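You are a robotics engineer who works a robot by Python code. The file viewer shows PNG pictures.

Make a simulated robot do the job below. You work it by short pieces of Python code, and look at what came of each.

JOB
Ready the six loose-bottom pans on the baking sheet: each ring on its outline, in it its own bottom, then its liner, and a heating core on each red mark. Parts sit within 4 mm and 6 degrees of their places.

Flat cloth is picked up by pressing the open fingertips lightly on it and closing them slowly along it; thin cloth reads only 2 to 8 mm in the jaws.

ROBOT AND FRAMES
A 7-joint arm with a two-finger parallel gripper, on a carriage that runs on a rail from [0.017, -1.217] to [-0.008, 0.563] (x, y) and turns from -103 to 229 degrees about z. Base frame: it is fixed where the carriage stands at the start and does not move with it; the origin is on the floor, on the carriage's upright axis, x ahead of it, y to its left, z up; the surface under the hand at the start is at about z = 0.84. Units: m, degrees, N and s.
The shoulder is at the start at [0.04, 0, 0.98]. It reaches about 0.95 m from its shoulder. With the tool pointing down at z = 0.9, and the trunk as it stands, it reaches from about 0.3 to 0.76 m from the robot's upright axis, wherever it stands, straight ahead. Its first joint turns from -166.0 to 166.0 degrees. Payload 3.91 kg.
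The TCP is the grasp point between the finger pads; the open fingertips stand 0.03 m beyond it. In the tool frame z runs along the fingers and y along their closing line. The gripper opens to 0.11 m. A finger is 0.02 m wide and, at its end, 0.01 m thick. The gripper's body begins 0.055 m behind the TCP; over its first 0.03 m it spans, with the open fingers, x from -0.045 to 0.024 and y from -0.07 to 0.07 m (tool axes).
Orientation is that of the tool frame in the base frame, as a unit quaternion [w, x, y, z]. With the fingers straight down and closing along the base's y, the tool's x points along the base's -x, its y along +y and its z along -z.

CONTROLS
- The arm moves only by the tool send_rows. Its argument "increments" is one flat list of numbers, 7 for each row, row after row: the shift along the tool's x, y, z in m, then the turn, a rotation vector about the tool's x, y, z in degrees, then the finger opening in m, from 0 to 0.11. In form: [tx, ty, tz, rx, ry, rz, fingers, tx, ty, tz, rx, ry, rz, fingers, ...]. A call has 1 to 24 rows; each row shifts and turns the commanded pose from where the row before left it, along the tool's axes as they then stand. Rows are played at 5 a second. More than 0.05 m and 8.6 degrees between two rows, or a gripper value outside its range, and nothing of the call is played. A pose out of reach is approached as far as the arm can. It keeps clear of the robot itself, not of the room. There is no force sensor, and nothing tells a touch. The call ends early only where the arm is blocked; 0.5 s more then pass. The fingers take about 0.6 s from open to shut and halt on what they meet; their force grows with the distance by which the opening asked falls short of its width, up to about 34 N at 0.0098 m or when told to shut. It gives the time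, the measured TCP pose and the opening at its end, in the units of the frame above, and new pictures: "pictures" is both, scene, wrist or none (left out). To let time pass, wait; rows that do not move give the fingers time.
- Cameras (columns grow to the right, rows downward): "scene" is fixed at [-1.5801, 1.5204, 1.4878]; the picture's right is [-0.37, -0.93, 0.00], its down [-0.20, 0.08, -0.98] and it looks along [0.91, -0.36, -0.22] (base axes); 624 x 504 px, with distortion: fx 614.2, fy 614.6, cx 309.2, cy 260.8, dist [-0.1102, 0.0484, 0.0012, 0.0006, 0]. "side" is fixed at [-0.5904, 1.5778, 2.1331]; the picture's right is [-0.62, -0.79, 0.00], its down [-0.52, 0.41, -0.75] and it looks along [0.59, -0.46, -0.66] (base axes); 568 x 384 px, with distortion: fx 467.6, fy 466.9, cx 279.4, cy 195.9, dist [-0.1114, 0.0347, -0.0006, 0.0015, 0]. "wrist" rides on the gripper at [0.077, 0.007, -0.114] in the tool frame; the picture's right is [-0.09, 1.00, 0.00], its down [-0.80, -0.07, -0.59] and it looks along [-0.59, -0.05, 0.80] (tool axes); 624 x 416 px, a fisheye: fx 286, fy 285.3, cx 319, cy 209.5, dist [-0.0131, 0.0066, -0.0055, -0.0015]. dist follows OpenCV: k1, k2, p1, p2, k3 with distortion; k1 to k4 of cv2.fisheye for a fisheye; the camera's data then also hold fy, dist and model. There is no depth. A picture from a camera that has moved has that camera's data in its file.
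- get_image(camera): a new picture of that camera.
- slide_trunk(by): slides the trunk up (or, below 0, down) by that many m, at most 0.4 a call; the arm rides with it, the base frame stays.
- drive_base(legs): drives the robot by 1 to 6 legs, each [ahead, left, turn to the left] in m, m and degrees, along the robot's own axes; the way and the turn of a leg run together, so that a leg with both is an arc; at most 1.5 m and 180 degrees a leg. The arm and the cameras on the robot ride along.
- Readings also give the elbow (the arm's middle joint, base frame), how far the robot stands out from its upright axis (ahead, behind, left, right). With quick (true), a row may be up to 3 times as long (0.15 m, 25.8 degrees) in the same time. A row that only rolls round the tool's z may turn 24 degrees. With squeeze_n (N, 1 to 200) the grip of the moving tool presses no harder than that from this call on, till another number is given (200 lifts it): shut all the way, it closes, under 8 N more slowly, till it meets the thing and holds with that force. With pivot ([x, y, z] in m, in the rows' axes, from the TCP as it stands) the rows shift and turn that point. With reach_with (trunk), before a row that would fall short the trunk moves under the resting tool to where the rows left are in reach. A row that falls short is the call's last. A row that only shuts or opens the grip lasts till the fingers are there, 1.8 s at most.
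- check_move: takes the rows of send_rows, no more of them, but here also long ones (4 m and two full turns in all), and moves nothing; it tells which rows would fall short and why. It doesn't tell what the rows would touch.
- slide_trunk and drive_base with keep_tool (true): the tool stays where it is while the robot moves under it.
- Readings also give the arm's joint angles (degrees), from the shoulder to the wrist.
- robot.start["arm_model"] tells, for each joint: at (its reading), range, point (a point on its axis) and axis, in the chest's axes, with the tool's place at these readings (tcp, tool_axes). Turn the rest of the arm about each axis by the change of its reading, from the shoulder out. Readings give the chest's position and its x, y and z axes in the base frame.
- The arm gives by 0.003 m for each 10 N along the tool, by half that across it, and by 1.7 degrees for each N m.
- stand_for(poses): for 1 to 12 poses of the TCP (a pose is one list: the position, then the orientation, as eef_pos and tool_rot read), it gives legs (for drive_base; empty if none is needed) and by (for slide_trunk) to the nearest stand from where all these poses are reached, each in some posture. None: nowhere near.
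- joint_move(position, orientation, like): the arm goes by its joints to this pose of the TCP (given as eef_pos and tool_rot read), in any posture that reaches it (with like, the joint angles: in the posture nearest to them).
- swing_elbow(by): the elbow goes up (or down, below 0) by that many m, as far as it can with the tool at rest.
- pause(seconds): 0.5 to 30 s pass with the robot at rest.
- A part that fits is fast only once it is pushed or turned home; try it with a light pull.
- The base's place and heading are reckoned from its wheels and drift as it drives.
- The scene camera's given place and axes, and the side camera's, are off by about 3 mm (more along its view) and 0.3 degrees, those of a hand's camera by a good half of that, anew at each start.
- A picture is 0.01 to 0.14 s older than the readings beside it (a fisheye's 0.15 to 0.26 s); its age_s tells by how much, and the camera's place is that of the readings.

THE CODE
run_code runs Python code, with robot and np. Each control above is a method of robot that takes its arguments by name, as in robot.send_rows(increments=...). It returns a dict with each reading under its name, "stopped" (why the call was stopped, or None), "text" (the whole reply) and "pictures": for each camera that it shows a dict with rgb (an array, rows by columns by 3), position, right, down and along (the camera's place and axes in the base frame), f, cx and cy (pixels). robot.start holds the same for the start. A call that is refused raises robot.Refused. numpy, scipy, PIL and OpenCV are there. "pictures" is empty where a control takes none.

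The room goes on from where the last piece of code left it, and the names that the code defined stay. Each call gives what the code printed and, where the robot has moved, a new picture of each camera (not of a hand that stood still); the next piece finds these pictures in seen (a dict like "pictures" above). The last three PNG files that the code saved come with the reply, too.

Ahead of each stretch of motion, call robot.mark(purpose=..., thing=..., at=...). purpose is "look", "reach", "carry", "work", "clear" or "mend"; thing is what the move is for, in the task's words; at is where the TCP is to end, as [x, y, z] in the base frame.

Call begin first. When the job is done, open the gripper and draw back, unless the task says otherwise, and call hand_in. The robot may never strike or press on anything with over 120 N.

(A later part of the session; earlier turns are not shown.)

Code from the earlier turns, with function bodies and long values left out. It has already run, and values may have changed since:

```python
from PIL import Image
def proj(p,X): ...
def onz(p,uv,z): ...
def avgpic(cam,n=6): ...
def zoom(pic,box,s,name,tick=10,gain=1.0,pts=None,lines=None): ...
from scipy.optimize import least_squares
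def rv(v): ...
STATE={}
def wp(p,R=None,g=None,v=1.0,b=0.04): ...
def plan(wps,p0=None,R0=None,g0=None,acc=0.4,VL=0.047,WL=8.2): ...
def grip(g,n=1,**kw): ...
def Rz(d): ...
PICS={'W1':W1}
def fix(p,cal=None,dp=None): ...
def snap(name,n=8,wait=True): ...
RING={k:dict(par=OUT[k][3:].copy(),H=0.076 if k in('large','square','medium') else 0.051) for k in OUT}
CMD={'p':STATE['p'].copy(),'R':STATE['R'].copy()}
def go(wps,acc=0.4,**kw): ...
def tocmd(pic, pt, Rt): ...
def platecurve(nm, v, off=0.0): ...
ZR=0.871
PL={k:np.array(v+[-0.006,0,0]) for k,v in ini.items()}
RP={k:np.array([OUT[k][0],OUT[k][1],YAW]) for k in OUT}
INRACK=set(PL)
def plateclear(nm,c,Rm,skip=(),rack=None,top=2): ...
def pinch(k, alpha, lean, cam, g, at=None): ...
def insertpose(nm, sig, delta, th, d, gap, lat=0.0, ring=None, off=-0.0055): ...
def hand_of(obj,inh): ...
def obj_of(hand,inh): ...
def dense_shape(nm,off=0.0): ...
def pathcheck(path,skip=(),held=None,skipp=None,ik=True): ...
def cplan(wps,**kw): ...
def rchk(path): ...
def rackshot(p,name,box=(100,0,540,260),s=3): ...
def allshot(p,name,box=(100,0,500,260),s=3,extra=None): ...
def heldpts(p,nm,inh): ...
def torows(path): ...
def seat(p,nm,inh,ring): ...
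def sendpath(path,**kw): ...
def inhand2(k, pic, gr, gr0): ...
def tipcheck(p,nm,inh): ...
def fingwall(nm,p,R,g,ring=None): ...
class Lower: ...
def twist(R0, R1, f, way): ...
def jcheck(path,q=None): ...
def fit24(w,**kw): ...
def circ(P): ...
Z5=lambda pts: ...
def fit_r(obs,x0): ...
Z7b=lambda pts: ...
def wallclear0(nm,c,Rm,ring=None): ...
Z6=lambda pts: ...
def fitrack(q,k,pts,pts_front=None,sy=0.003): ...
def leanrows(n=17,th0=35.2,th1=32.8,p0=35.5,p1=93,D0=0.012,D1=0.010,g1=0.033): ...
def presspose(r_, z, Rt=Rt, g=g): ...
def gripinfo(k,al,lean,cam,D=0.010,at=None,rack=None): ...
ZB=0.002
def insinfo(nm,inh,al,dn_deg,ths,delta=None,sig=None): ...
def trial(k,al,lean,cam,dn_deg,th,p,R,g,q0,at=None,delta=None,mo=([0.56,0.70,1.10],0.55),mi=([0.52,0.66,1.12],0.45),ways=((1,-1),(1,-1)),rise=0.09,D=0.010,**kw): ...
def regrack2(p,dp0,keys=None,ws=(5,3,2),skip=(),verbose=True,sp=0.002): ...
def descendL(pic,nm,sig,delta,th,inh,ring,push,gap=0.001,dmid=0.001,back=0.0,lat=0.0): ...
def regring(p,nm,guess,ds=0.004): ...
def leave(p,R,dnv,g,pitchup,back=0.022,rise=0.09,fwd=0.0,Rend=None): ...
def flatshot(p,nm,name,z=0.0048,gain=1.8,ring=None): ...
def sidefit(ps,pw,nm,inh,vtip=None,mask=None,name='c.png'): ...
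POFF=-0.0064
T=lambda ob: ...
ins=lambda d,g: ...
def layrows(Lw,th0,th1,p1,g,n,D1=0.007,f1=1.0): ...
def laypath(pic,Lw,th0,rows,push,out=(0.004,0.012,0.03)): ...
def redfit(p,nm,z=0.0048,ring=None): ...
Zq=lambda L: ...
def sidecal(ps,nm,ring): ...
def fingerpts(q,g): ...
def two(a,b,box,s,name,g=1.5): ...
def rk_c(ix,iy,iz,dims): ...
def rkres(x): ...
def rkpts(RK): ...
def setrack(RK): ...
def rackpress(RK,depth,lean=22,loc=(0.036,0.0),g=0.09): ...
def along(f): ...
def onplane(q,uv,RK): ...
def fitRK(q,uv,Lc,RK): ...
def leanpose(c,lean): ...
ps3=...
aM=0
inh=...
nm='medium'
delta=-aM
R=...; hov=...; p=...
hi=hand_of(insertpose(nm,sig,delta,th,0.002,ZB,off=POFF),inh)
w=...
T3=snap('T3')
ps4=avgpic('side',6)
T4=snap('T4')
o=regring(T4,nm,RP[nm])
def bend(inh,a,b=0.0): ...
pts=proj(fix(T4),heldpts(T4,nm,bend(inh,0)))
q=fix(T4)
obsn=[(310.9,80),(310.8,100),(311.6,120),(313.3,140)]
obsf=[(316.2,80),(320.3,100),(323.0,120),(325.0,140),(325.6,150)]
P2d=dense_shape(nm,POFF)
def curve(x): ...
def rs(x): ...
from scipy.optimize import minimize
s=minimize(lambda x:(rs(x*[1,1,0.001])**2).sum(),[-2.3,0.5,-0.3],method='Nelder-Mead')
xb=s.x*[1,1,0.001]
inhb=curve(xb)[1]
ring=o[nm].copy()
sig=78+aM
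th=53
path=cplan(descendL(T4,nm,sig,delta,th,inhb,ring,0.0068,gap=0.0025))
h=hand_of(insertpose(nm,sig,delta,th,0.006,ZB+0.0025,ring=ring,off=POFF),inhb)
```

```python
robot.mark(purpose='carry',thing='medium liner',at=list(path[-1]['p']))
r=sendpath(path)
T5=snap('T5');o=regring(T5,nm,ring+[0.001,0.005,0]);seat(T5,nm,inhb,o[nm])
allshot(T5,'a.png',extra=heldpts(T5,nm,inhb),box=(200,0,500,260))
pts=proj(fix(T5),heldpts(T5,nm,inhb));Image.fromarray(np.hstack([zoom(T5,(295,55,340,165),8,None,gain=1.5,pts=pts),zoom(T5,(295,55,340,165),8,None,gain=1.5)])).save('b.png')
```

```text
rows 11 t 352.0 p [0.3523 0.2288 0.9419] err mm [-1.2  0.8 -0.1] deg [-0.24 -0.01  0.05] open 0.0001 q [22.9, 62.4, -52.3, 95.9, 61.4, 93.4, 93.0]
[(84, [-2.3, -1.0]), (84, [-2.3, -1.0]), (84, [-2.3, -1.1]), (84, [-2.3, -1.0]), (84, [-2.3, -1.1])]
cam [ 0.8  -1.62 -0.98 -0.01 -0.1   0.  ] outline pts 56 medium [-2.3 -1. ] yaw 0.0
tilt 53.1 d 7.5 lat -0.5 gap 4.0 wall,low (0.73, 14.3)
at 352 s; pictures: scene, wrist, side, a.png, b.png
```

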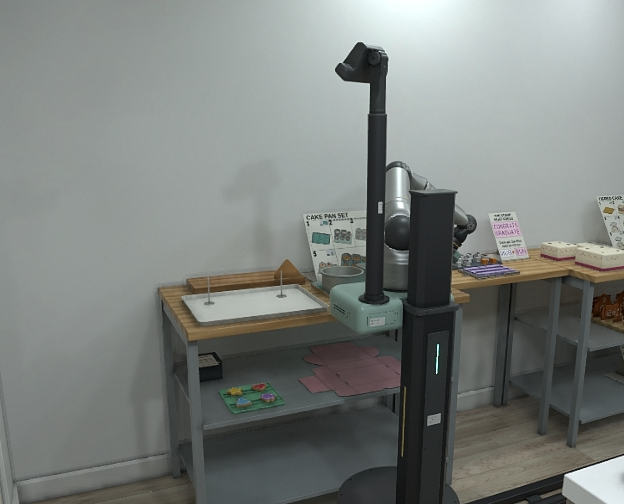

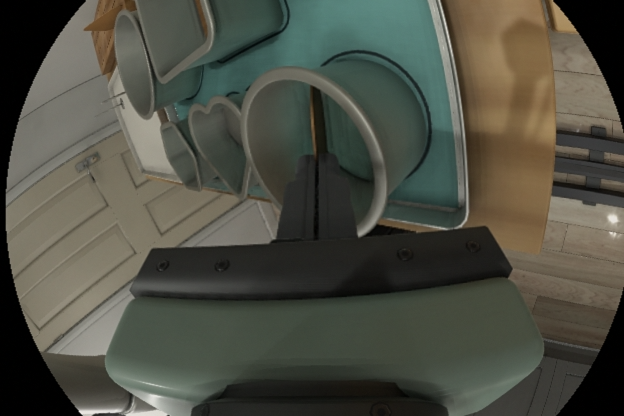

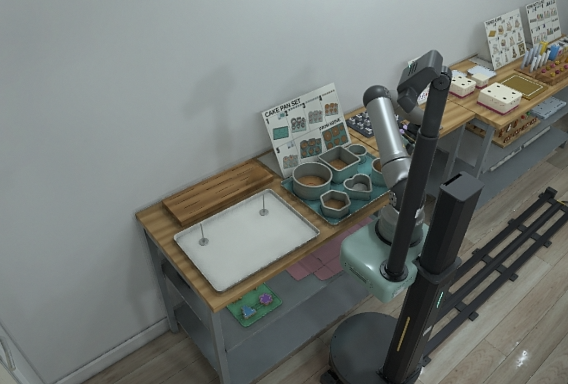

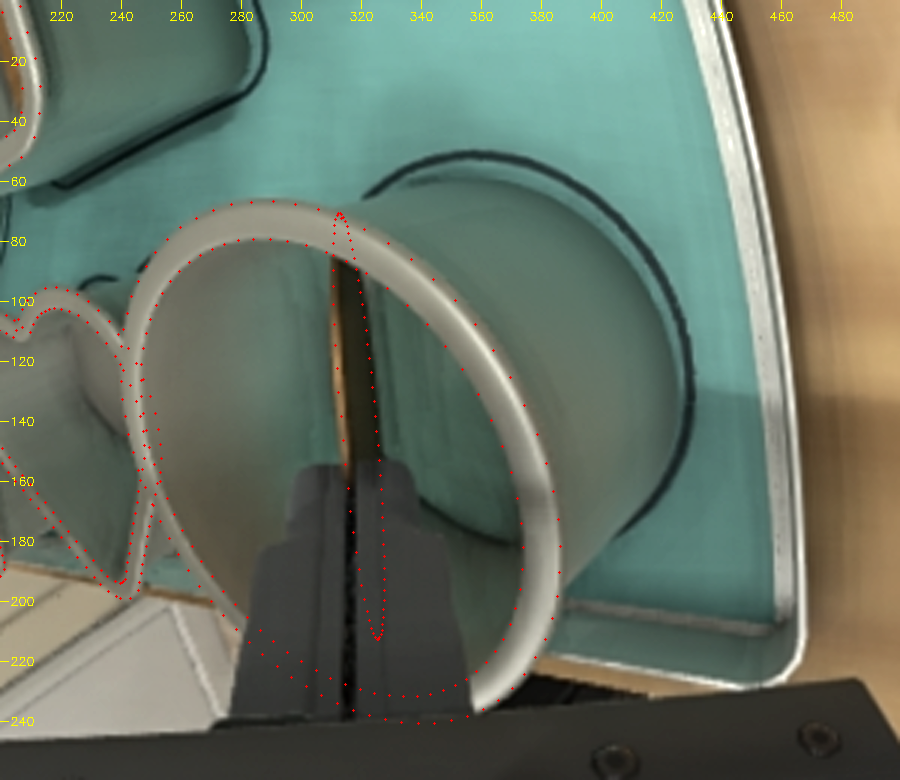

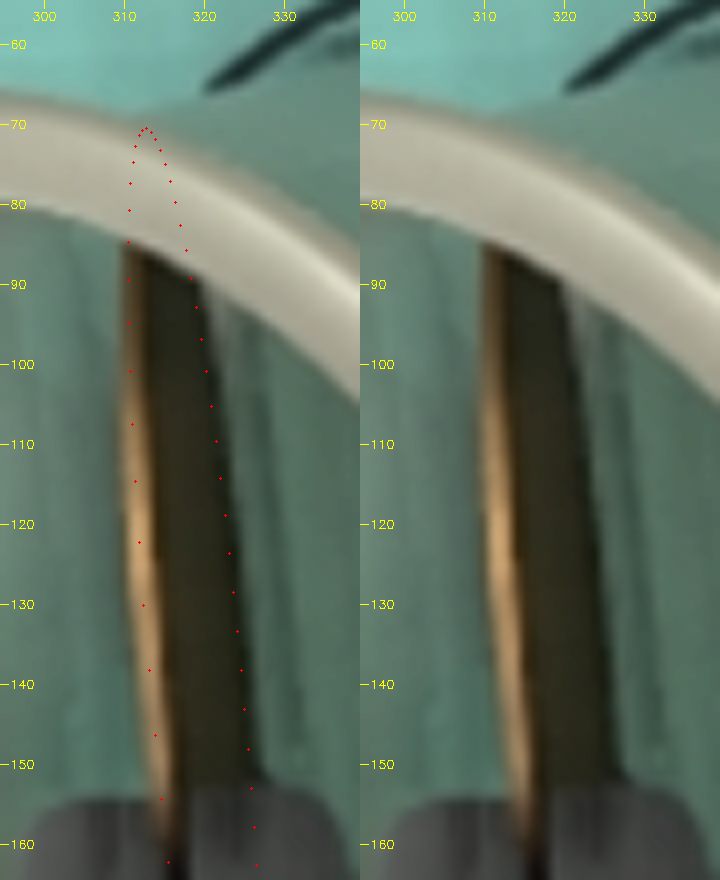

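```python
r=go([wp(CMD['p']+[0.0027,0.0010,-0.0013],CMD['R'],0.0,v=0.05)])
T6=snap('T6');o=regring(T6,nm,o[nm]+[0.002,0.0005,0]);seat(T6,nm,inhb,o[nm])
ring=o[nm].copy();RP[nm]=ring.copy();Lw=Lower(nm,sig,delta,inhb,ring,t=0.0015,z0=ZB);print(Lw.D0,Lw.xA,np.degrees(Lw.al),Lw.sy)
rows=layrows(Lw,53,38.5,78,0.012,6,f1=1,D1=0.006);rows=[(a,b-2.7*(1-i/5),c,d,e) for i,(a,b,c,d,e) in enumerate(rows)];Lw.show(rows)
A_,B_=laypath(T6,Lw,53,rows,-0.0012,out=(0.004,0.014,0.038,0.068,0.085));B_[0]=dict(p=CMD['p'].copy(),R=CMD['R'].copy(),g=0.012);jcheck(B_,STATE['q']);print(np.round(torows(B_),4))
```

```text
rows 2 t 353.1 p [0.3549 0.2287 0.9415] err mm [-1.  -0.5  0.8] deg [-0.07 -0.02  0.04] open 0.0001 q [22.9, 62.6, -52.1, 95.7, 61.5, 93.4, 93.2]
[(85, [-0.6, 0.3]), (85, [-0.6, 0.3]), (85, [-0.6, 0.3]), (85, [-0.6, 0.3]), (85, [-0.6, 0.3])]
cam [ 1.91 -0.1  -1.33  0.07 -0.11 -0.13] outline pts 61 medium [-0.6  0.3] yaw 0.0
tilt 53.1 d 6.8 lat -0.6 gap 3.1 wall,low (0.78, 15.0)
0.009429369860707588 0.0005653557583477227 0.01564654151969675 -1.0
[49.2 52.7  9.1 12.   1. ] wall 9.4 upper finger over plate 9.9 reach 0.548 [(66.5, 'table', 'finger')]
[47.2 58.   8.4 12.   1. ] wall 9.1 upper finger over plate 8.7 reach 0.537 [(65.1, 'table', 'finger')]
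[45.1 63.3  7.8 12.   1. ] wall 7.6 upper finger over plate 7.5 reach 0.525 [(61.8, 'sheet', 'finger')]
[42.8 68.6  7.1 12.   1. ] wall 6.2 upper finger over plate 6.2 reach 0.513 [(58.5, 'sheet', 'finger')]
[40.4 73.9  6.5 12.   1. ] wall 4.8 upper finger over plate 4.9 reach 0.501 [(55.2, 'sheet', 'finger')]
[38.5 78.   6.  12.   1. ] wall 4.1 upper finger over plate 3.9 reach 0.491 [(52.8, 'sheet', 'finger')]
wall [9.3, 8.1, 6.6, 5.1, 3.7, 2.9, 2.9, 2.9, 18.0, 47.3, 64.0]
   q end [  5.  53. -68. 106.  58.  75.  96.] margins [142.  56.  79.  38.  98.  24.  76.] max step 5.0 err 0.0001 arm (156, 'ring medium') elbow end [0.34 0.51 1.36]
[[-0.0007 -0.0005  0.0017 -2.2729  0.1005 -1.0685  0.012 ]
 [ 0.      0.0005  0.0009 -5.3019  0.0124  0.0068  0.012 ]
 [ 0.      0.0006  0.0014 -5.3019  0.0124  0.0068  0.012 ]
 [ 0.      0.0006  0.0018 -5.3019  0.0124  0.0068  0.012 ]
 [ 0.      0.0005  0.0023 -5.3019  0.0124  0.0068  0.012 ]
 [ 0.      0.0002  0.002  -4.1114  0.0096  0.0053  0.012 ]
 [-0.      0.     -0.004   0.      0.      0.      0.012 ]
 [-0.      0.     -0.01    0.      0.      0.      0.012 ]
 [-0.      0.     -0.024   0.      0.      0.      0.012 ]
 [-0.      0.     -0.03    0.      0.      0.      0.012 ]
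 [-0.      0.     -0.017   0.      0.      0.      0.012 ]]
at 354 s; pictures: scene, wrist, side
```

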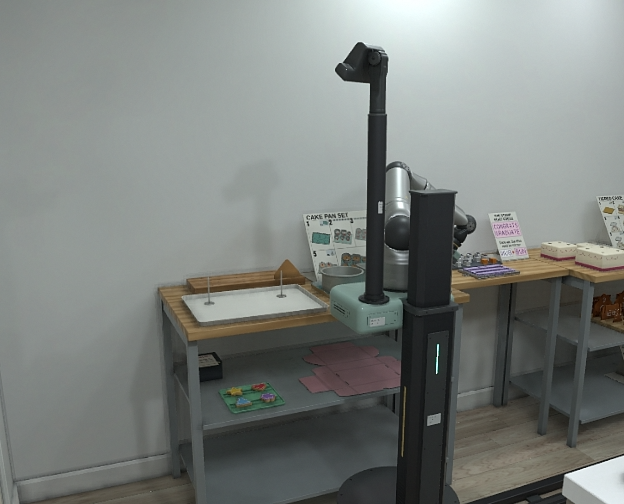

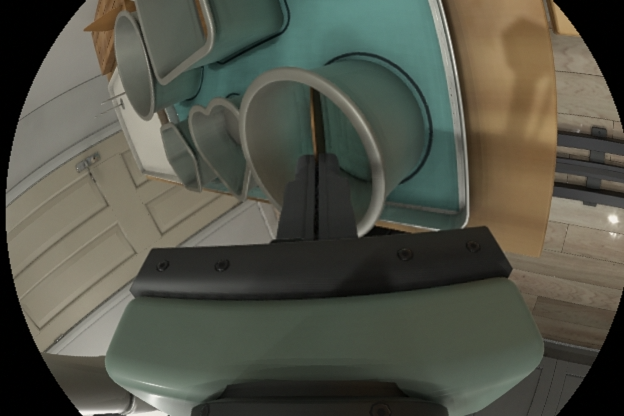

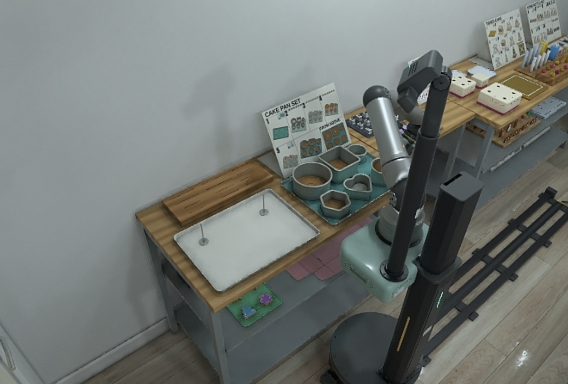

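```python
rows=layrows(Lw,53,38.5,78,0.015,6,f1=1,D1=0.006);rows=[(a,b-2.7*(1-i/5),c,d,e) for i,(a,b,c,d,e) in enumerate(rows)]
A_,B_=laypath(T6,Lw,53,rows,-0.0012,out=(0.004,0.014,0.038,0.068,0.085));B_[0]=dict(p=CMD['p'].copy(),R=CMD['R'].copy(),g=0.015)
robot.mark(purpose='clear',thing='medium liner',at=list(B_[-1]['p']));grip(0.015)
r=sendpath(B_)
T7=snap('T7');o=regring(T7,nm,ring);flatshot(T7,nm,'b.png')
```

```text
wall [8.4, 7.3, 6.0, 4.7, 3.6, 2.9, 2.9, 2.9, 18.0, 47.3, 64.0]
grip 0.015 -> 0.015 t 354.2 p [0.3552 0.2294 0.9388] None
rows 11 t 356.9 p [0.3525 0.2164 1.0153] err mm [0.1 0.4 0.8] deg [ 0.09 -0.31 -0.13] open 0.015 q [4.4, 52.7, -68.8, 106.4, 57.6, 75.4, 96.1]
[(109, [-0.9, 0.2]), (109, [-0.9, 0.2]), (109, [-0.9, 0.2]), (109, [-0.9, 0.2]), (109, [-0.9, 0.2])]
cam [ 1.54  0.56 -0.78  0.06 -0.01 -0.05] outline pts 92 medium [-0.9  0.2] yaw 0.0
at 357 s; pictures: scene, wrist, side, b.png
```

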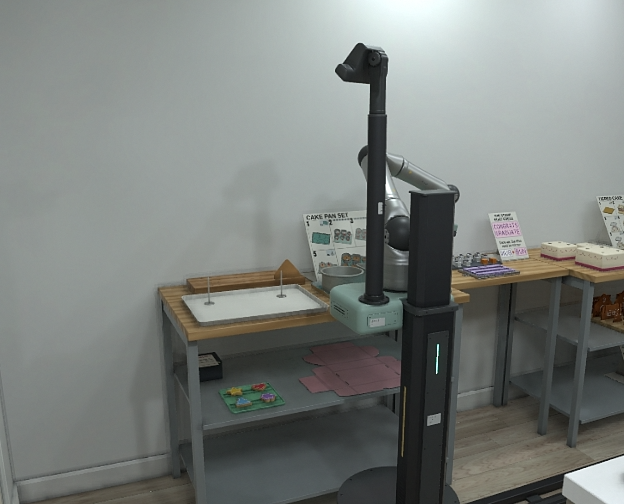

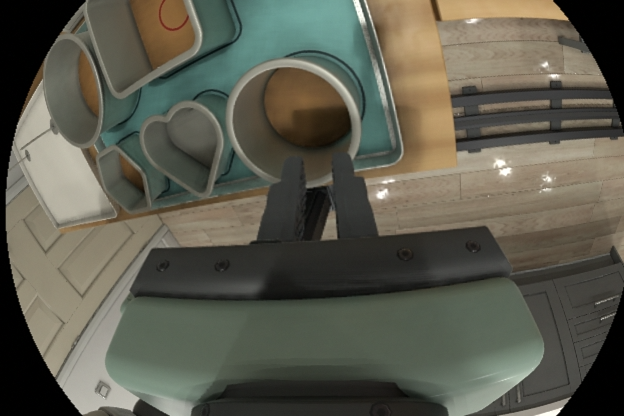

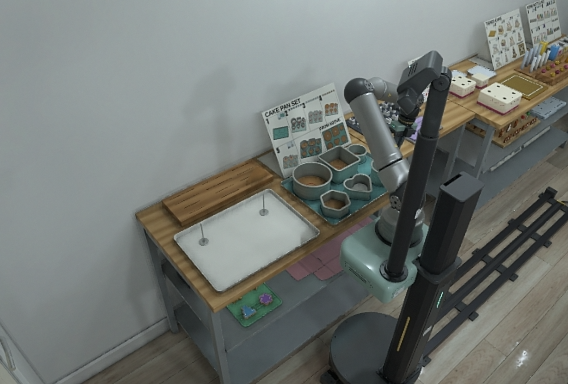

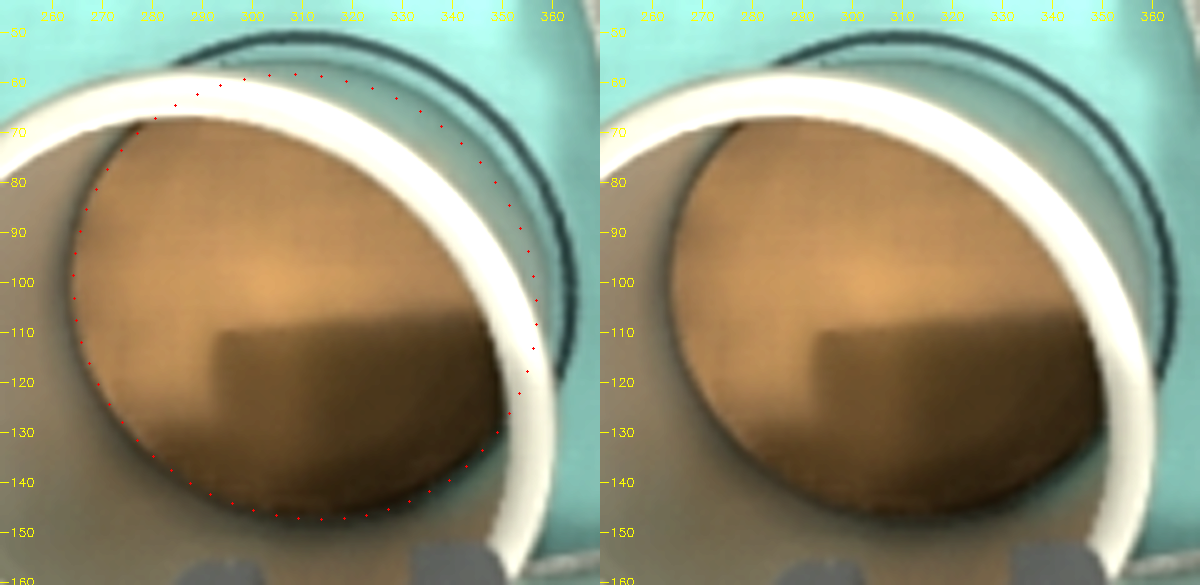

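```python
k=('heart','L');atH=[-0.0674,-0.0059];PL[k][0]+=0.0013;PL[k][1]+=0.0015
for cam in (-1,1):
    for al in (-30,-20):
        gr,gr0,ih=gripinfo(k,al,0,cam,at=atH);insinfo('heart',ih,al,0,(38,42),delta=0,sig=0)
for cam in (-1,1):
    print('CAM',cam);trial(k,-30,0,cam,0,40,CMD['p'],CMD['R'],0.015,STATE['q'],at=atH,delta=0,rise=0.04,mo=([0.52,0.62,1.07],0.7),mi=([0.50,0.62,1.09],0.45))
```

```text
heart -30 0 -1 tcp [0.663 0.731 0.96 ] reach 0.686 [(56.6, 'rack', 'finger'), (70.3, 'tray', 'finger')] inh [0.0286 0.     0.0813]
heart dn 0 th 38 d 4.2 reach 0.328 fw 4.9 1.8 [(28.6, 'ring medium', 'body'), (35.0, 'sheet', 'finger')] [(1.7, 'ring heart', 'finger')]
heart dn 0 th 42 d 4.5 reach 0.329 fw 10.5 7.5 [(30.2, 'ring medium', 'body'), (42.3, 'sheet', 'finger')] [(7.1, 'ring heart', 'finger')]
heart -20 0 -1 tcp [0.663 0.727 0.961] reach 0.674 [(57.5, 'rack', 'finger'), (71.1, 'tray', 'finger')] inh [ 0.0175 -0.      0.0854]
heart dn 0 th 38 d 4.2 reach 0.289 fw 5.2 2.1 [(26.8, 'chest', 'body'), (35.8, 'sheet', 'finger')] [(1.7, 'ring heart', 'finger')]
heart dn 0 th 42 d 4.5 reach 0.290 fw 10.6 7.6 [(31.9, 'chest', 'body'), (43.3, 'sheet', 'finger')] [(7.3, 'ring heart', 'finger')]
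heart -30 0 1 tcp [0.663 0.731 0.96 ] reach 0.686 [(56.6, 'rack', 'finger'), (66.1, 'card', 'body')] inh [-0.0286 -0.      0.0813]
heart dn 0 th 38 d 4.2 reach 0.328 fw 4.9 1.8 [(8.9, 'chest', 'body'), (28.6, 'sheet', 'body')] [(1.7, 'ring heart', 'finger')]
heart dn 0 th 42 d 4.5 reach 0.329 fw 10.5 7.5 [(26.9, 'chest', 'body'), (35.7, 'sheet', 'body')] [(7.1, 'ring heart', 'finger')]
heart -20 0 1 tcp [0.663 0.727 0.961] reach 0.674 [(56.7, 'card', 'body'), (57.5, 'rack', 'finger')] inh [-0.0175  0.      0.0854]
heart dn 0 th 38 d 4.2 reach 0.289 fw 5.2 2.1 [(8.2, 'chest', 'body'), (35.8, 'sheet', 'finger')] [(1.7, 'ring heart', 'finger')]
heart dn 0 th 42 d 4.5 reach 0.290 fw 10.6 7.6 [(27.0, 'chest', 'body'), (43.3, 'sheet', 'finger')] [(7.3, 'ring heart', 'finger')]
CAM -1
out way 1 106
rows 19 max reach 0.686 min 0.482 hand [('rack', 56.6, 18, 'finger'), ('card', 61.2, 14, 'finger'), ('tray', 70.3, 18, 'finger'), ('ring medium', 79.3, 0, 'finger')]
   q end [-47.  76. -61.  57.  30.  76.  95.] margins [110.  42.  71.  36. 108.  35.  74.] max step 9.0 err 0.0002 arm (126, 'wall') elbow end [0.31 0.81 1.22]
  in way 1 178
rows 29 max reach 0.687 min 0.222 hand [('ring medium', 30.9, 28, 'body'), ('sheet', 41.6, 28, 'finger'), ('chest', 46.1, 26, 'body'), ('card', 67.1, 4, 'finger')] plate [('rack', -12.8, 0), ('table', 5.3, 28), ('card', 25.9, 3), ('ring medium', 30.0, 26)]
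   q end [ 15.  61. -50. 140. -84. -99. -70.] margins [82. 44. 62.  0. 71. 16. 78.] max step 15.0 err 0.1074 arm (119, 'ring medium') elbow end [0.36 0.45 1.3 ]
  in way -1 -182
rows 29 max reach 0.707 min 0.311 hand [('ring medium', 30.9, 28, 'body'), ('sheet', 41.6, 28, 'finger'), ('chest', 46.1, 26, 'body'), ('card', 68.3, 4, 'body')] plate [('rack', -12.6, 0), ('table', 5.3, 28), ('ring medium', 30.0, 26), ('ring large', 33.6, 21)]
   q end [ 12.  64. -53. 140.  98. 103. 111.] margins [117.  44.  73.   5.  66.   7.  41.] max step 8.0 err 0.0002 arm (99, 'card') elbow end [0.37 0.47 1.28]
out way -1 -254
rows 36 max reach 0.686 min 0.381 hand [('rack', 56.6, 35, 'finger'), ('card', 60.9, 30, 'finger'), ('tray', 70.3, 35, 'finger'), ('ring medium', 79.8, 0, 'finger')]
   q end [ -48.  101. -112.   57.   82.   98.   79.] margins [97. 17. 32. 17. 74. 13.  0.] max step 173.0 err 0.7670 arm (113, 'corea') elbow end [0.31 0.82 1.08]
  in way 1 178
rows 29 max reach 0.687 min 0.222 hand [('ring medium', 30.9, 28, 'body'), ('sheet', 41.6, 28, 'finger'), ('chest', 46.1, 26, 'body'), ('card', 67.1, 4, 'finger')] plate [('rack', -12.8, 0), ('table', 5.3, 28), ('card', 25.9, 3), ('ring medium', 30.0, 26)]
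   q end [   4.  118.  -82.  147.  164.  115. -172.] margins [89.  0. 29.  0.  0.  0.  0.] max step 48.0 err 0.4338 arm (8, 'ring hex') elbow end [0.36 0.51 0.96]
  in way -1 -182
rows 29 max reach 0.707 min 0.311 hand [('ring medium', 30.9, 28, 'body'), ('sheet', 41.6, 28, 'finger'), ('chest', 46.1, 26, 'body'), ('card', 68.3, 4, 'body')] plate [('rack', -12.6, 0), ('table', 5.3, 28), ('ring medium', 30.0, 26), ('ring large', 33.6, 21)]
   q end [  7.  71. -59. 140. 101. 112. 112.] margins [116.  18.  33.   5.  63.   0.  47.] max step 8.0 err 0.0005 arm (99, 'card') elbow end [0.39 0.49 1.24]
CAM 1
out way -1 -80
rows 18 max reach 0.686 min 0.406 hand [('rack', 56.6, 17, 'finger'), ('card', 62.7, 13, 'finger'), ('tray', 70.3, 17, 'finger'), ('ring medium', 80.0, 0, 'finger')]
   q end [ -46.  105. -121.   58.   90.  103.  172.] margins [102.  11.  20.  21.  74.   6.   0.] max step 32.0 err 0.3790 arm (101, 'corea') elbow end [0.31 0.81 1.06]
  in way 1 178
rows 29 max reach 0.687 min 0.222 hand [('chest', 16.0, 28, 'body'), ('sheet', 33.3, 28, 'body'), ('ring medium', 37.3, 28, 'body'), ('card', 67.1, 4, 'finger')] plate [('rack', -12.8, 0), ('table', 5.3, 28), ('card', 25.9, 3), ('ring medium', 30.0, 26)]
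   q end [  6.  73. -60. 140. 102. 114. -67.] margins [99.  0. 12.  0. 27.  0.  0.] max step 25.0 err 0.3759 arm (68, 'tray') elbow end [0.4  0.5  1.23]
  in way -1 -182
rows 29 max reach 0.707 min 0.311 hand [('chest', 16.0, 28, 'body'), ('sheet', 33.3, 28, 'body'), ('ring medium', 37.3, 28, 'body'), ('card', 67.5, 7, 'body')] plate [('rack', -12.6, 0), ('table', 5.3, 28), ('ring medium', 30.0, 26), ('ring large', 33.6, 21)]
   q end [  33.  118. -108.   92.    5.  115.  172.] margins [118.   0.   0.   0.  74.   0.   0.] max step 97.0 err 0.6013 arm (-82, 'card') elbow end [0.3  0.35 0.97]
at 357 s; pictures: none, as the robot has not moved
```

```python
gr=pinch(k,-30,0,-1,0.010,atH);gr0=gr
p,R=CMD['p'].copy(),CMD['R'].copy()
w=[wp(p+[0.02,0.08,0.03],twist(R,gr[1],0.15,1)[0],0.016,b=0.06),wp([0.53,0.62,1.06],twist(R,gr[1],0.72,1)[0],0.018,b=0.09),wp(gr[0]+[-0.012,0.004,0.066],gr[1],0.018,b=0.035),wp(gr[0]+[0,0.006,0.023],gr[1],0.018,v=0.6)]
path=fit24(w);pathcheck(path);jcheck(path,STATE['q']);t_=rchk(path);print(t_)
if 'every row is in reach' in t_:
    robot.mark(purpose='reach',thing='heart liner',at=list(gr[0]))
    r=sendpath(path)
    U1=snap('U1');U1['dp']=np.array([-0.001,0,-0.003,0,0,0]);rackshot(U1,'a.png')
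    q=fix(U1);X=platecurve('heart',PL[k])[0];pts=proj(q,X[X[:,2]>ZR-0.003])
    Image.fromarray(np.hstack([zoom(U1,(290,70,350,250),5,None,gain=1.6,pts=pts),zoom(U1,(290,70,350,250),5,None,gain=1.6)])).save('b.png')
```

```text
rows 17 max reach 0.689 min 0.475 hand [(('heart', 'L'), 15.0, 16, 'finger'), ('card', 57.9, 13, 'finger'), ('ring medium', 69.1, 0, 'finger'), ('rack', 79.6, 16, 'finger')]
   q end [-47.  74. -61.  56.  29.  78.  95.] margins [111.  44.  72.  35. 108.  36.  74.] max step 9.0 err 0.0002 arm (125, 'card') elbow end [0.31 0.81 1.23]
every row is in reach
rows 17 t 361.3 p [0.6619 0.7364 0.9826] err mm [-0.6 -0.2 -0.3] deg [ 0.04  0.18 -0.11] open 0.018 q [-45.7, 73.5, -59.3, 55.4, 27.7, 78.1, 95.2]
at 362 s; pictures: scene, wrist, side, a.png, b.png
```

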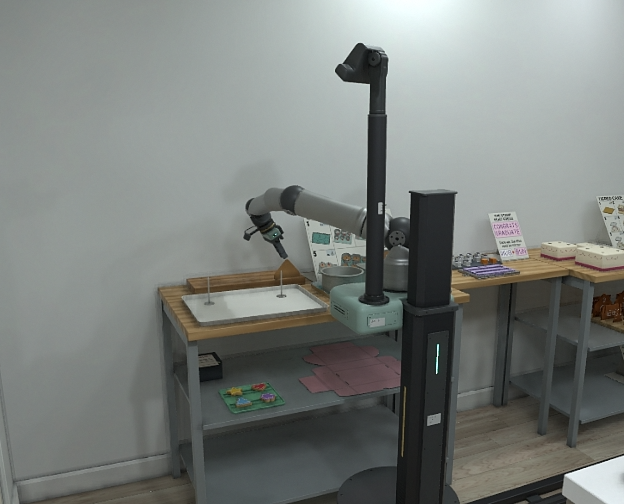

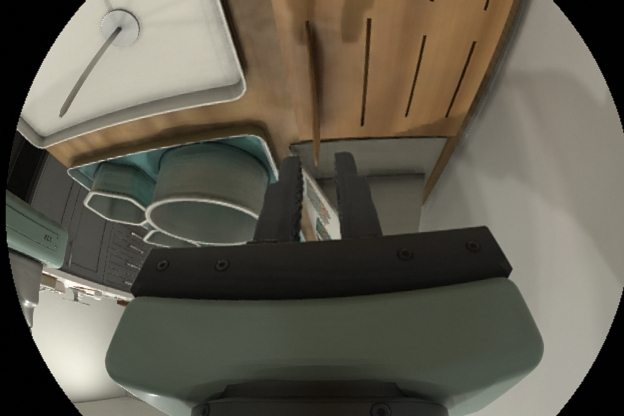

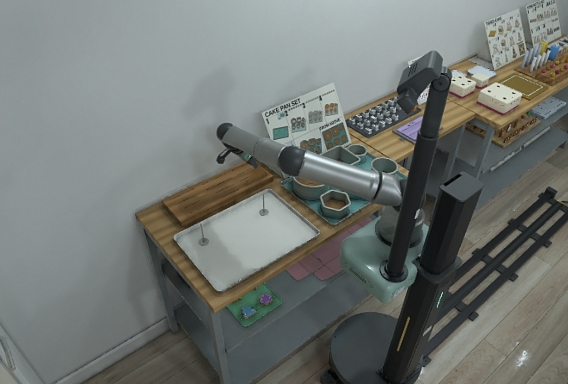

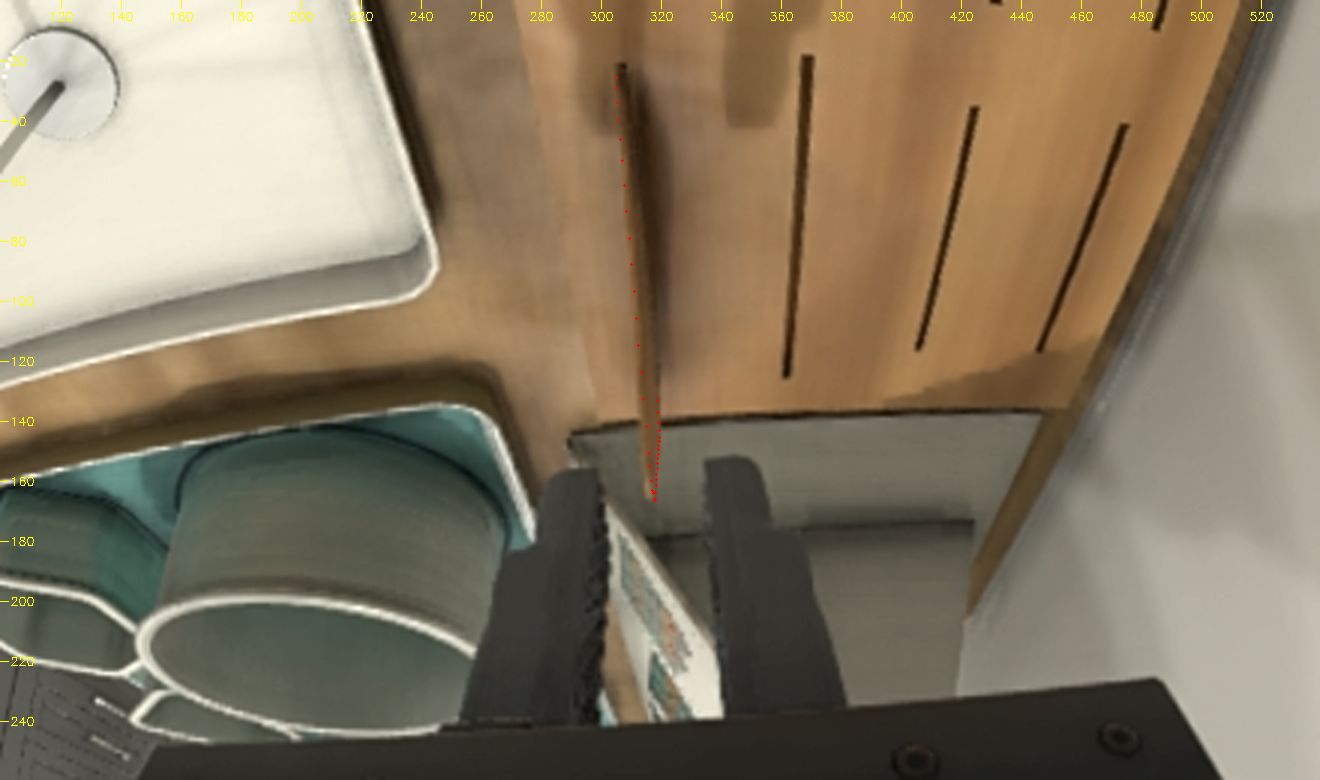

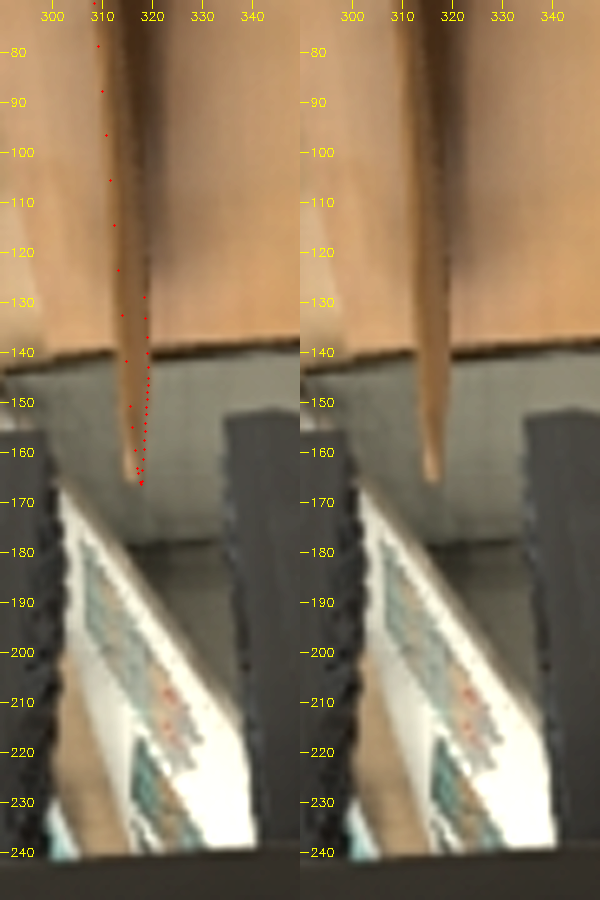

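```python
print(np.array([onz(q,u_,0.868) for u_ in Zq([(808,55),(787,377),(1124,124),(1039,353),(622,63)])]).reshape(-1,3).round(4))
gr=(gr0[0],Rz(-0.5)@gr0[1]);pc,Rc=tocmd(U1,*gr);pc=pc+[0.0003,0,-0.0003];print(pc-CMD['p'])
r=go([wp(pc,Rc,0.018,v=0.35)]);grip(0.0)
U2=snap('U2');U2['dp']=U1['dp'].copy();rackshot(U2,'a.png',box=(100,0,540,260))
inh=inhand2(k,U2,gr,gr0);print(inh[0],tipcheck(U2,'heart',inh))
```

```text
[[0.7011 0.7705 0.868 ]
 [0.7021 0.6601 0.868 ]
 [0.7802 0.759  0.868 ]
 [0.7815 0.6714 0.868 ]
 [0.6618 0.77   0.868 ]]
[-0.0011 -0.0063 -0.0189]
rows 2 t 362.6 p [0.6618 0.729  0.9626] err mm [ 0.5 -1.2 -1.4] deg [ 0.25 -0.17 -0.03] open 0.018 q [-46.7, 75.5, -61.0, 57.6, 30.5, 75.9, 94.8]
grip 0.0 -> 0.0002 t 363.3 p [0.6621 0.7291 0.9626] None
grip offset mm [-0.   0.2  0.1] spin -0.03
[0.0285 0.     0.0815] [306.1361  25.1615]
at 364 s; pictures: scene, wrist, side, a.png
```

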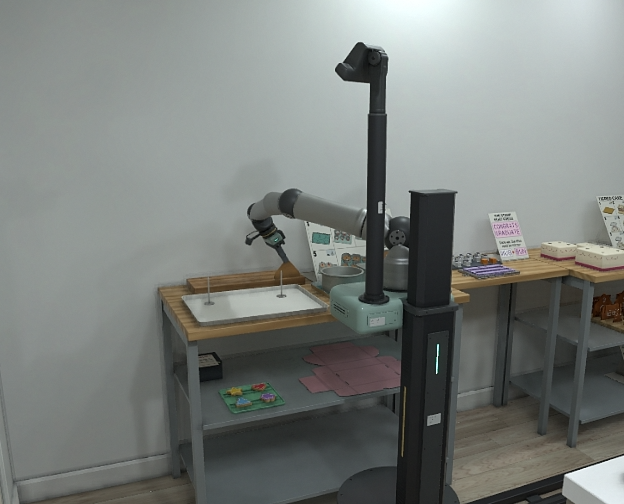

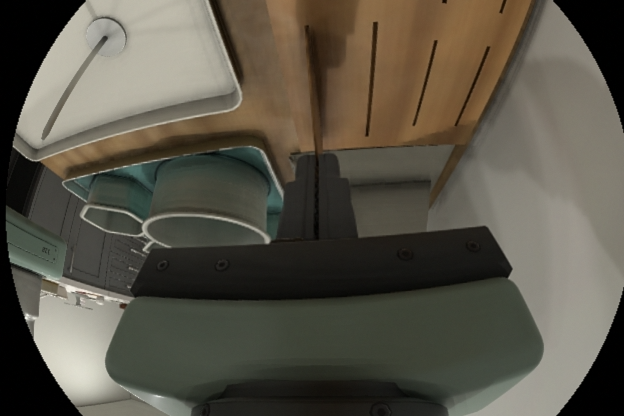

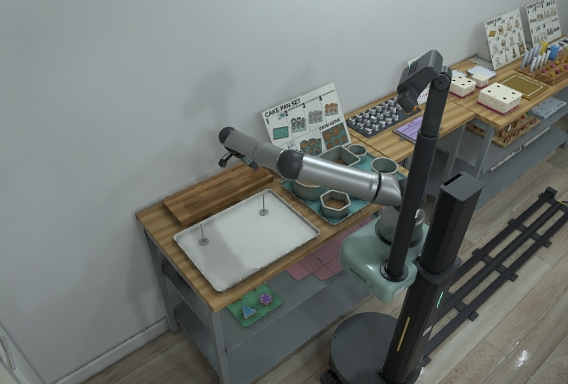

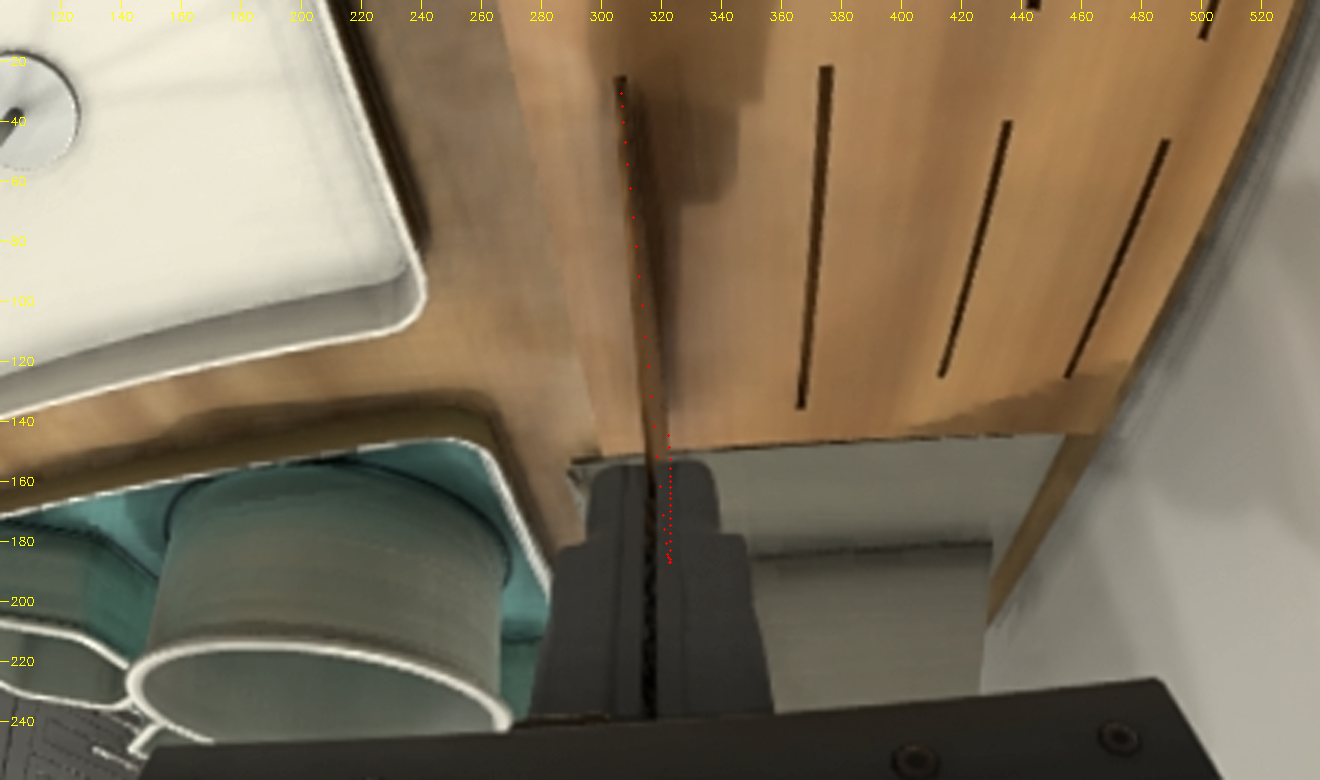

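```python
nm='heart';delta=0;sig=0;th=41;INRACK.discard(k)
hi=hand_of(insertpose(nm,sig,delta,th,0.002,ZB,off=POFF),inh);hov=RING[nm]['H']+0.004
p,R=CMD['p'].copy(),CMD['R'].copy()
w=[wp(p+[0,0,0.042],R,0.0,v=0.3,b=0.006),wp(p+[-0.02,0,0.12],twist(R,hi[1],0.08,-1)[0],0.0,b=0.04),wp([0.50,0.58,1.10],twist(R,hi[1],0.5,-1)[0],0.0,b=0.1),wp(hi[0]+[0.02,0,0.125],twist(R,hi[1],0.93,-1)[0],0.0,b=0.04),wp(hi[0]+[0,0,hov],hi[1],0.0,v=0.7)]
path=fit24(w);pathcheck(path,held=(nm,inh));qe=jcheck(path,STATE['q']);t_=rchk(path);print(t_)
cl=[plateclear(nm,*obj_of((w_['p'],w_['R']),inh),top=1)[0] for w_ in path];print(cl)
Lw=Lower(nm,sig,delta,inh,RP[nm],t=0.0015,z0=ZB);h=hand_of(Lw.ob(th),inh)
P_=plan([wp(*h,0)],p0=path[-1]['p'],R0=path[-1]['R'],g0=0);q2=jcheck(P_,qe)
P_=plan(leave(*h,Lw.dn,0.007,25,back=0.02,rise=0.08,fwd=0.03),p0=h[0],R0=h[1],g0=0.007);pathcheck(P_);jcheck(P_,q2)
```

```text
rows 28 max reach 0.705 min 0.315 hand [('chest', 47.1, 27, 'body'), ('ring heart', 55.6, 27, 'finger'), ('card', 60.1, 10, 'body'), ('ring medium', 69.9, 27, 'body')] plate [('rack', -12.2, 0), ('ring heart', 9.0, 27), ('table', 20.8, 0), ('ring medium', 30.3, 27)]
   q end [  6.  57. -62. 142.  92. 103. 117.] margins [117.  43.  73.   5.  72.   5.  39.] max step 9.0 err 0.0002 arm (103, 'card') elbow end [0.36 0.5  1.33]
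every row is in reach
[(-24.7, 'rack'), (-12.2, 'rack'), (1.5, 'rack'), (16.1, 'rack'), (33.4, 'card'), (43.1, 'card'), (61.9, 'card'), (75.7, 'card'), (71.4, 'ring large'), (67.0, 'ring large'), (65.7, 'ring large'), (66.5, 'ring large'), (68.5, 'ring large'), (71.1, 'ring large'), (73.1, 'ring large'), (73.1, 'ring large'), (71.4, 'ring large'), (68.2, 'ring large'), (64.2, 'ring large'), (60.7, 'ring large'), (57.7, 'ring large'), (55.1, 'ring large'), (52.8, 'ring large'), (52.6, 'ring large'), (52.8, 'ring square'), (49.3, 'ring square'), (40.8, 'ring square'), (17.1, 'ring heart'), (9.0, 'ring heart')]
   q end [ 10.  65. -54. 139.  99. 103. 113.] margins [154.  53.  88.   6.  65.  12.  56.] max step 4.0 err 0.0001 arm (117, 'ring medium') elbow end [0.37 0.47 1.28]
rows 6 max reach 0.373 min 0.328 hand [('ring heart', 6.3, 0, 'finger'), ('ring medium', 40.7, 0, 'body'), ('sheet', 43.9, 0, 'finger'), ('chest', 51.5, 1, 'body')]
   q end [-11.  55. -78. 132.  78.  96. 151.] margins [153.  54.  69.   8.  68.  12.  21.] max step 11.0 err 0.0002 arm (127, 'ring medium') elbow end [0.35 0.59 1.35]
at 364 s; pictures: scene, wrist, side
```

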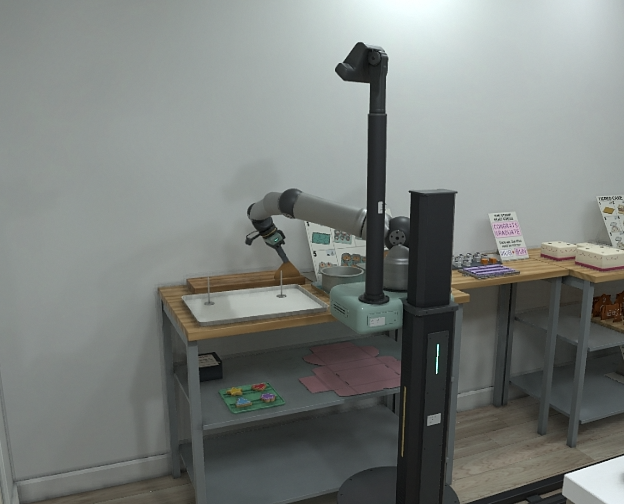

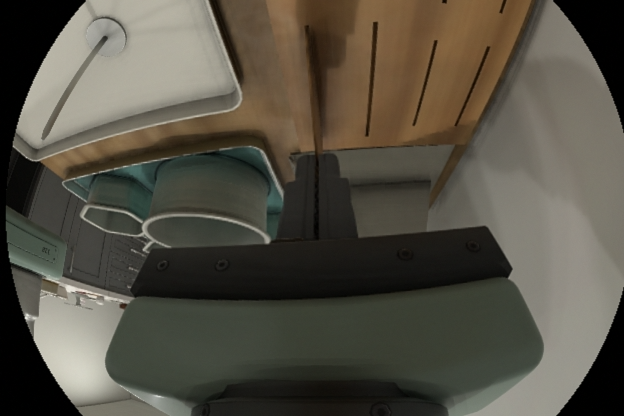

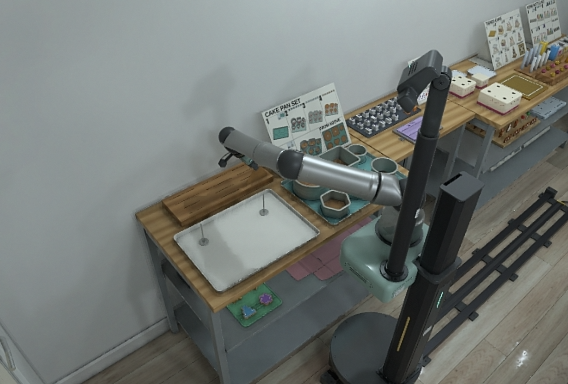

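```python
robot.mark(purpose='carry',thing='heart liner',at=list(hi[0]))
r=go([wp(p+[0,0,0.05],R,0.0,v=0.35)])
p,R=CMD['p'].copy(),CMD['R'].copy()
w=[wp(p+[-0.02,0,0.07],twist(R,hi[1],0.12,-1)[0],0.0,b=0.04),wp([0.50,0.58,1.10],twist(R,hi[1],0.5,-1)[0],0.0,b=0.1),wp(hi[0]+[0.025,0,0.125],twist(R,hi[1],0.9,-1)[0],0.0,b=0.04),wp(hi[0]+[0,0,hov+0.002],hi[1],0.0,v=0.8)]
path=fit24(w)
if len(path)>25: path=cplan(w,acc=0.8,WL=8.5)
pathcheck(path,held=(nm,inh));qe=jcheck(path,STATE['q']);t_=rchk(path);print(t_)
cl=[plateclear(nm,*obj_of((w_['p'],w_['R']),inh),top=1)[0] for w_ in path];print(cl)
ps5=avgpic('side',4);two(ps4,ps5,(140,130,310,260),5,'c.png',1.3)
```

```text
rows 4 t 365.1 p [0.661  0.7293 1.015 ] err mm [-0.4 -0.6  1.4] deg [ 0.11 -0.05 -0.04] open 0.0002 q [-46.8, 71.5, -62.1, 56.9, 28.3, 79.6, 93.6]
rows 24 max reach 0.718 min 0.314 hand [('chest', 47.2, 23, 'body'), ('ring heart', 57.6, 23, 'finger'), ('card', 59.3, 7, 'body'), ('ring medium', 71.7, 23, 'body')] plate [('ring heart', 10.4, 23), ('ring medium', 30.4, 23), ('card', 33.3, 0), ('ring square', 39.3, 21)]
   q end [  6.  56. -62. 142.  92. 103. 117.] margins [119.  46.  74.   5.  72.   5.  39.] max step 10.0 err 0.0002 arm (94, 'wall') elbow end [0.35 0.5  1.34]
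every row is in reach
[(25.7, 'rack'), (33.3, 'card'), (37.8, 'card'), (56.0, 'card'), (70.9, 'card'), (78.7, 'ring large'), (71.8, 'ring large'), (68.9, 'ring large'), (68.6, 'ring large'), (70.0, 'ring large'), (72.1, 'ring large'), (73.1, 'ring large'), (72.3, 'ring large'), (69.8, 'ring large'), (66.0, 'ring large'), (61.7, 'ring large'), (58.0, 'ring large'), (54.7, 'ring large'), (52.0, 'ring large'), (51.8, 'ring large'), (50.8, 'ring square'), (46.3, 'ring square'), (39.3, 'ring square'), (20.3, 'ring heart'), (10.4, 'ring heart')]
at 365 s; pictures: scene, wrist, side, c.png
```

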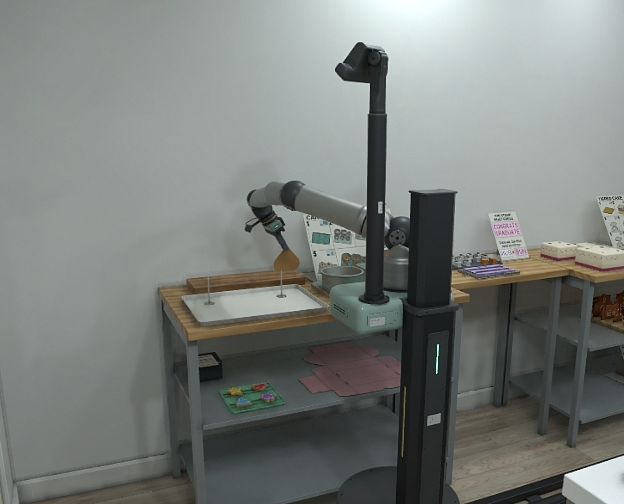

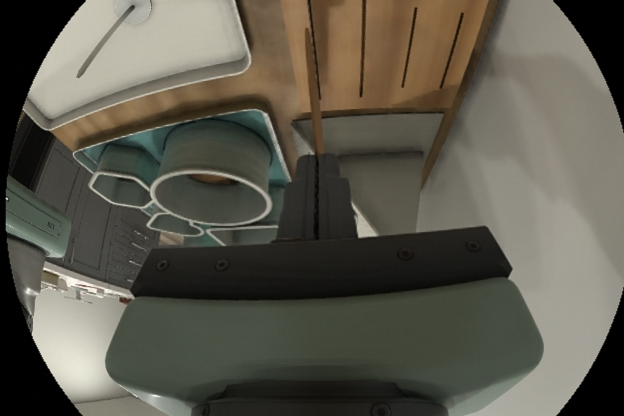

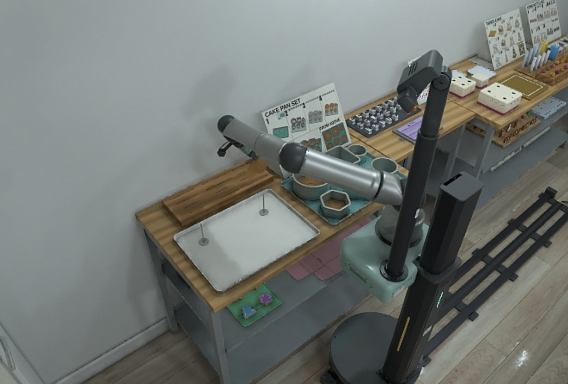

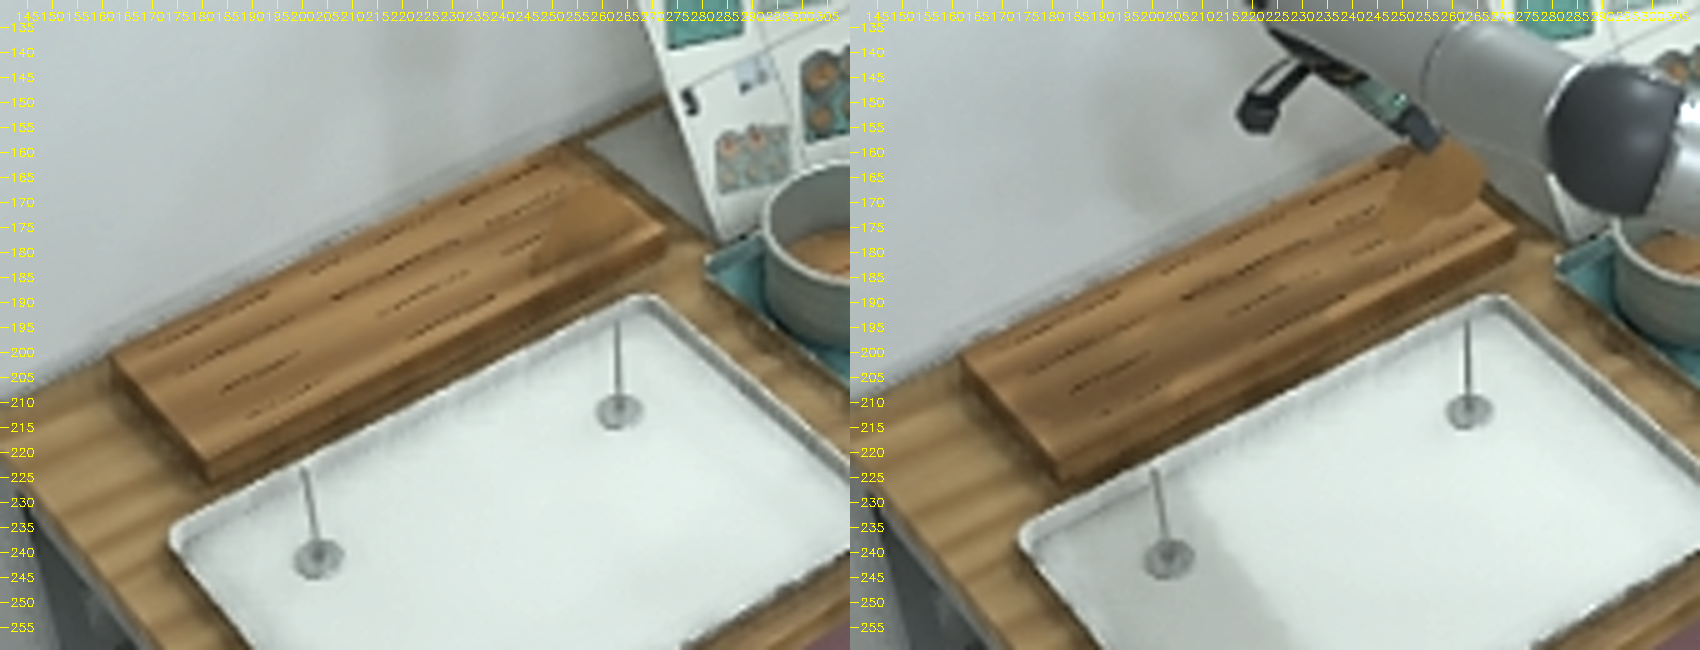

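```python
r=sendpath(path)
U3=snap('U3');o=regring(U3,nm,RP[nm]);print('tip',tipcheck(U3,nm,inh),'open',STATE['open']);seat(U3,nm,inh,o[nm])
allshot(U3,'a.png',extra=heldpts(U3,nm,inh),box=(150,0,500,260))
pts=proj(fix(U3),heldpts(U3,nm,inh));Image.fromarray(np.hstack([zoom(U3,(290,10,335,165),6,None,gain=1.5,pts=pts),zoom(U3,(290,10,335,165),6,None,gain=1.5)])).save('b.png')
ps=avgpic('side',8);PICS['U3s']=ps;uv=proj(ps,heldpts(U3,nm,inh))+[0.1,-1.55];c_=uv.mean(0).astype(int);bx=(c_[0]-30,c_[1]-25,c_[0]+30,c_[1]+35)
Image.fromarray(np.hstack([zoom(ps,bx,9,None,gain=1.4,pts=uv[::2]),zoom(ps,bx,9,None,gain=1.4)])).save('c.png')
```

```text
rows 24 t 370.3 p [0.3161 0.3938 0.9766] err mm [0.7 2.3 0.3] deg [-0.02  0.05  0.06] open 0.0002 q [9.7, 51.6, -57.8, 141.6, 89.8, 96.8, 117.5]
[(112, [0.4, -0.0]), (112, [0.4, -0.0]), (112, [0.4, -0.0]), (47, [-3.5, -2.8]), (47, [-3.5, -2.8])]
cam [-0.5  -1.77 -2.48  0.13 -0.02  0.02] outline pts 45 heart [ 0.4 -0. ] yaw -1.2
tip [306.1361  25.1615] open 0.0002
tilt 41.1 d 2.4 lat -1.8 gap 56.3 wall,low (None, 6.9)
at 371 s; pictures: scene, wrist, side, a.png, b.png, c.png
```

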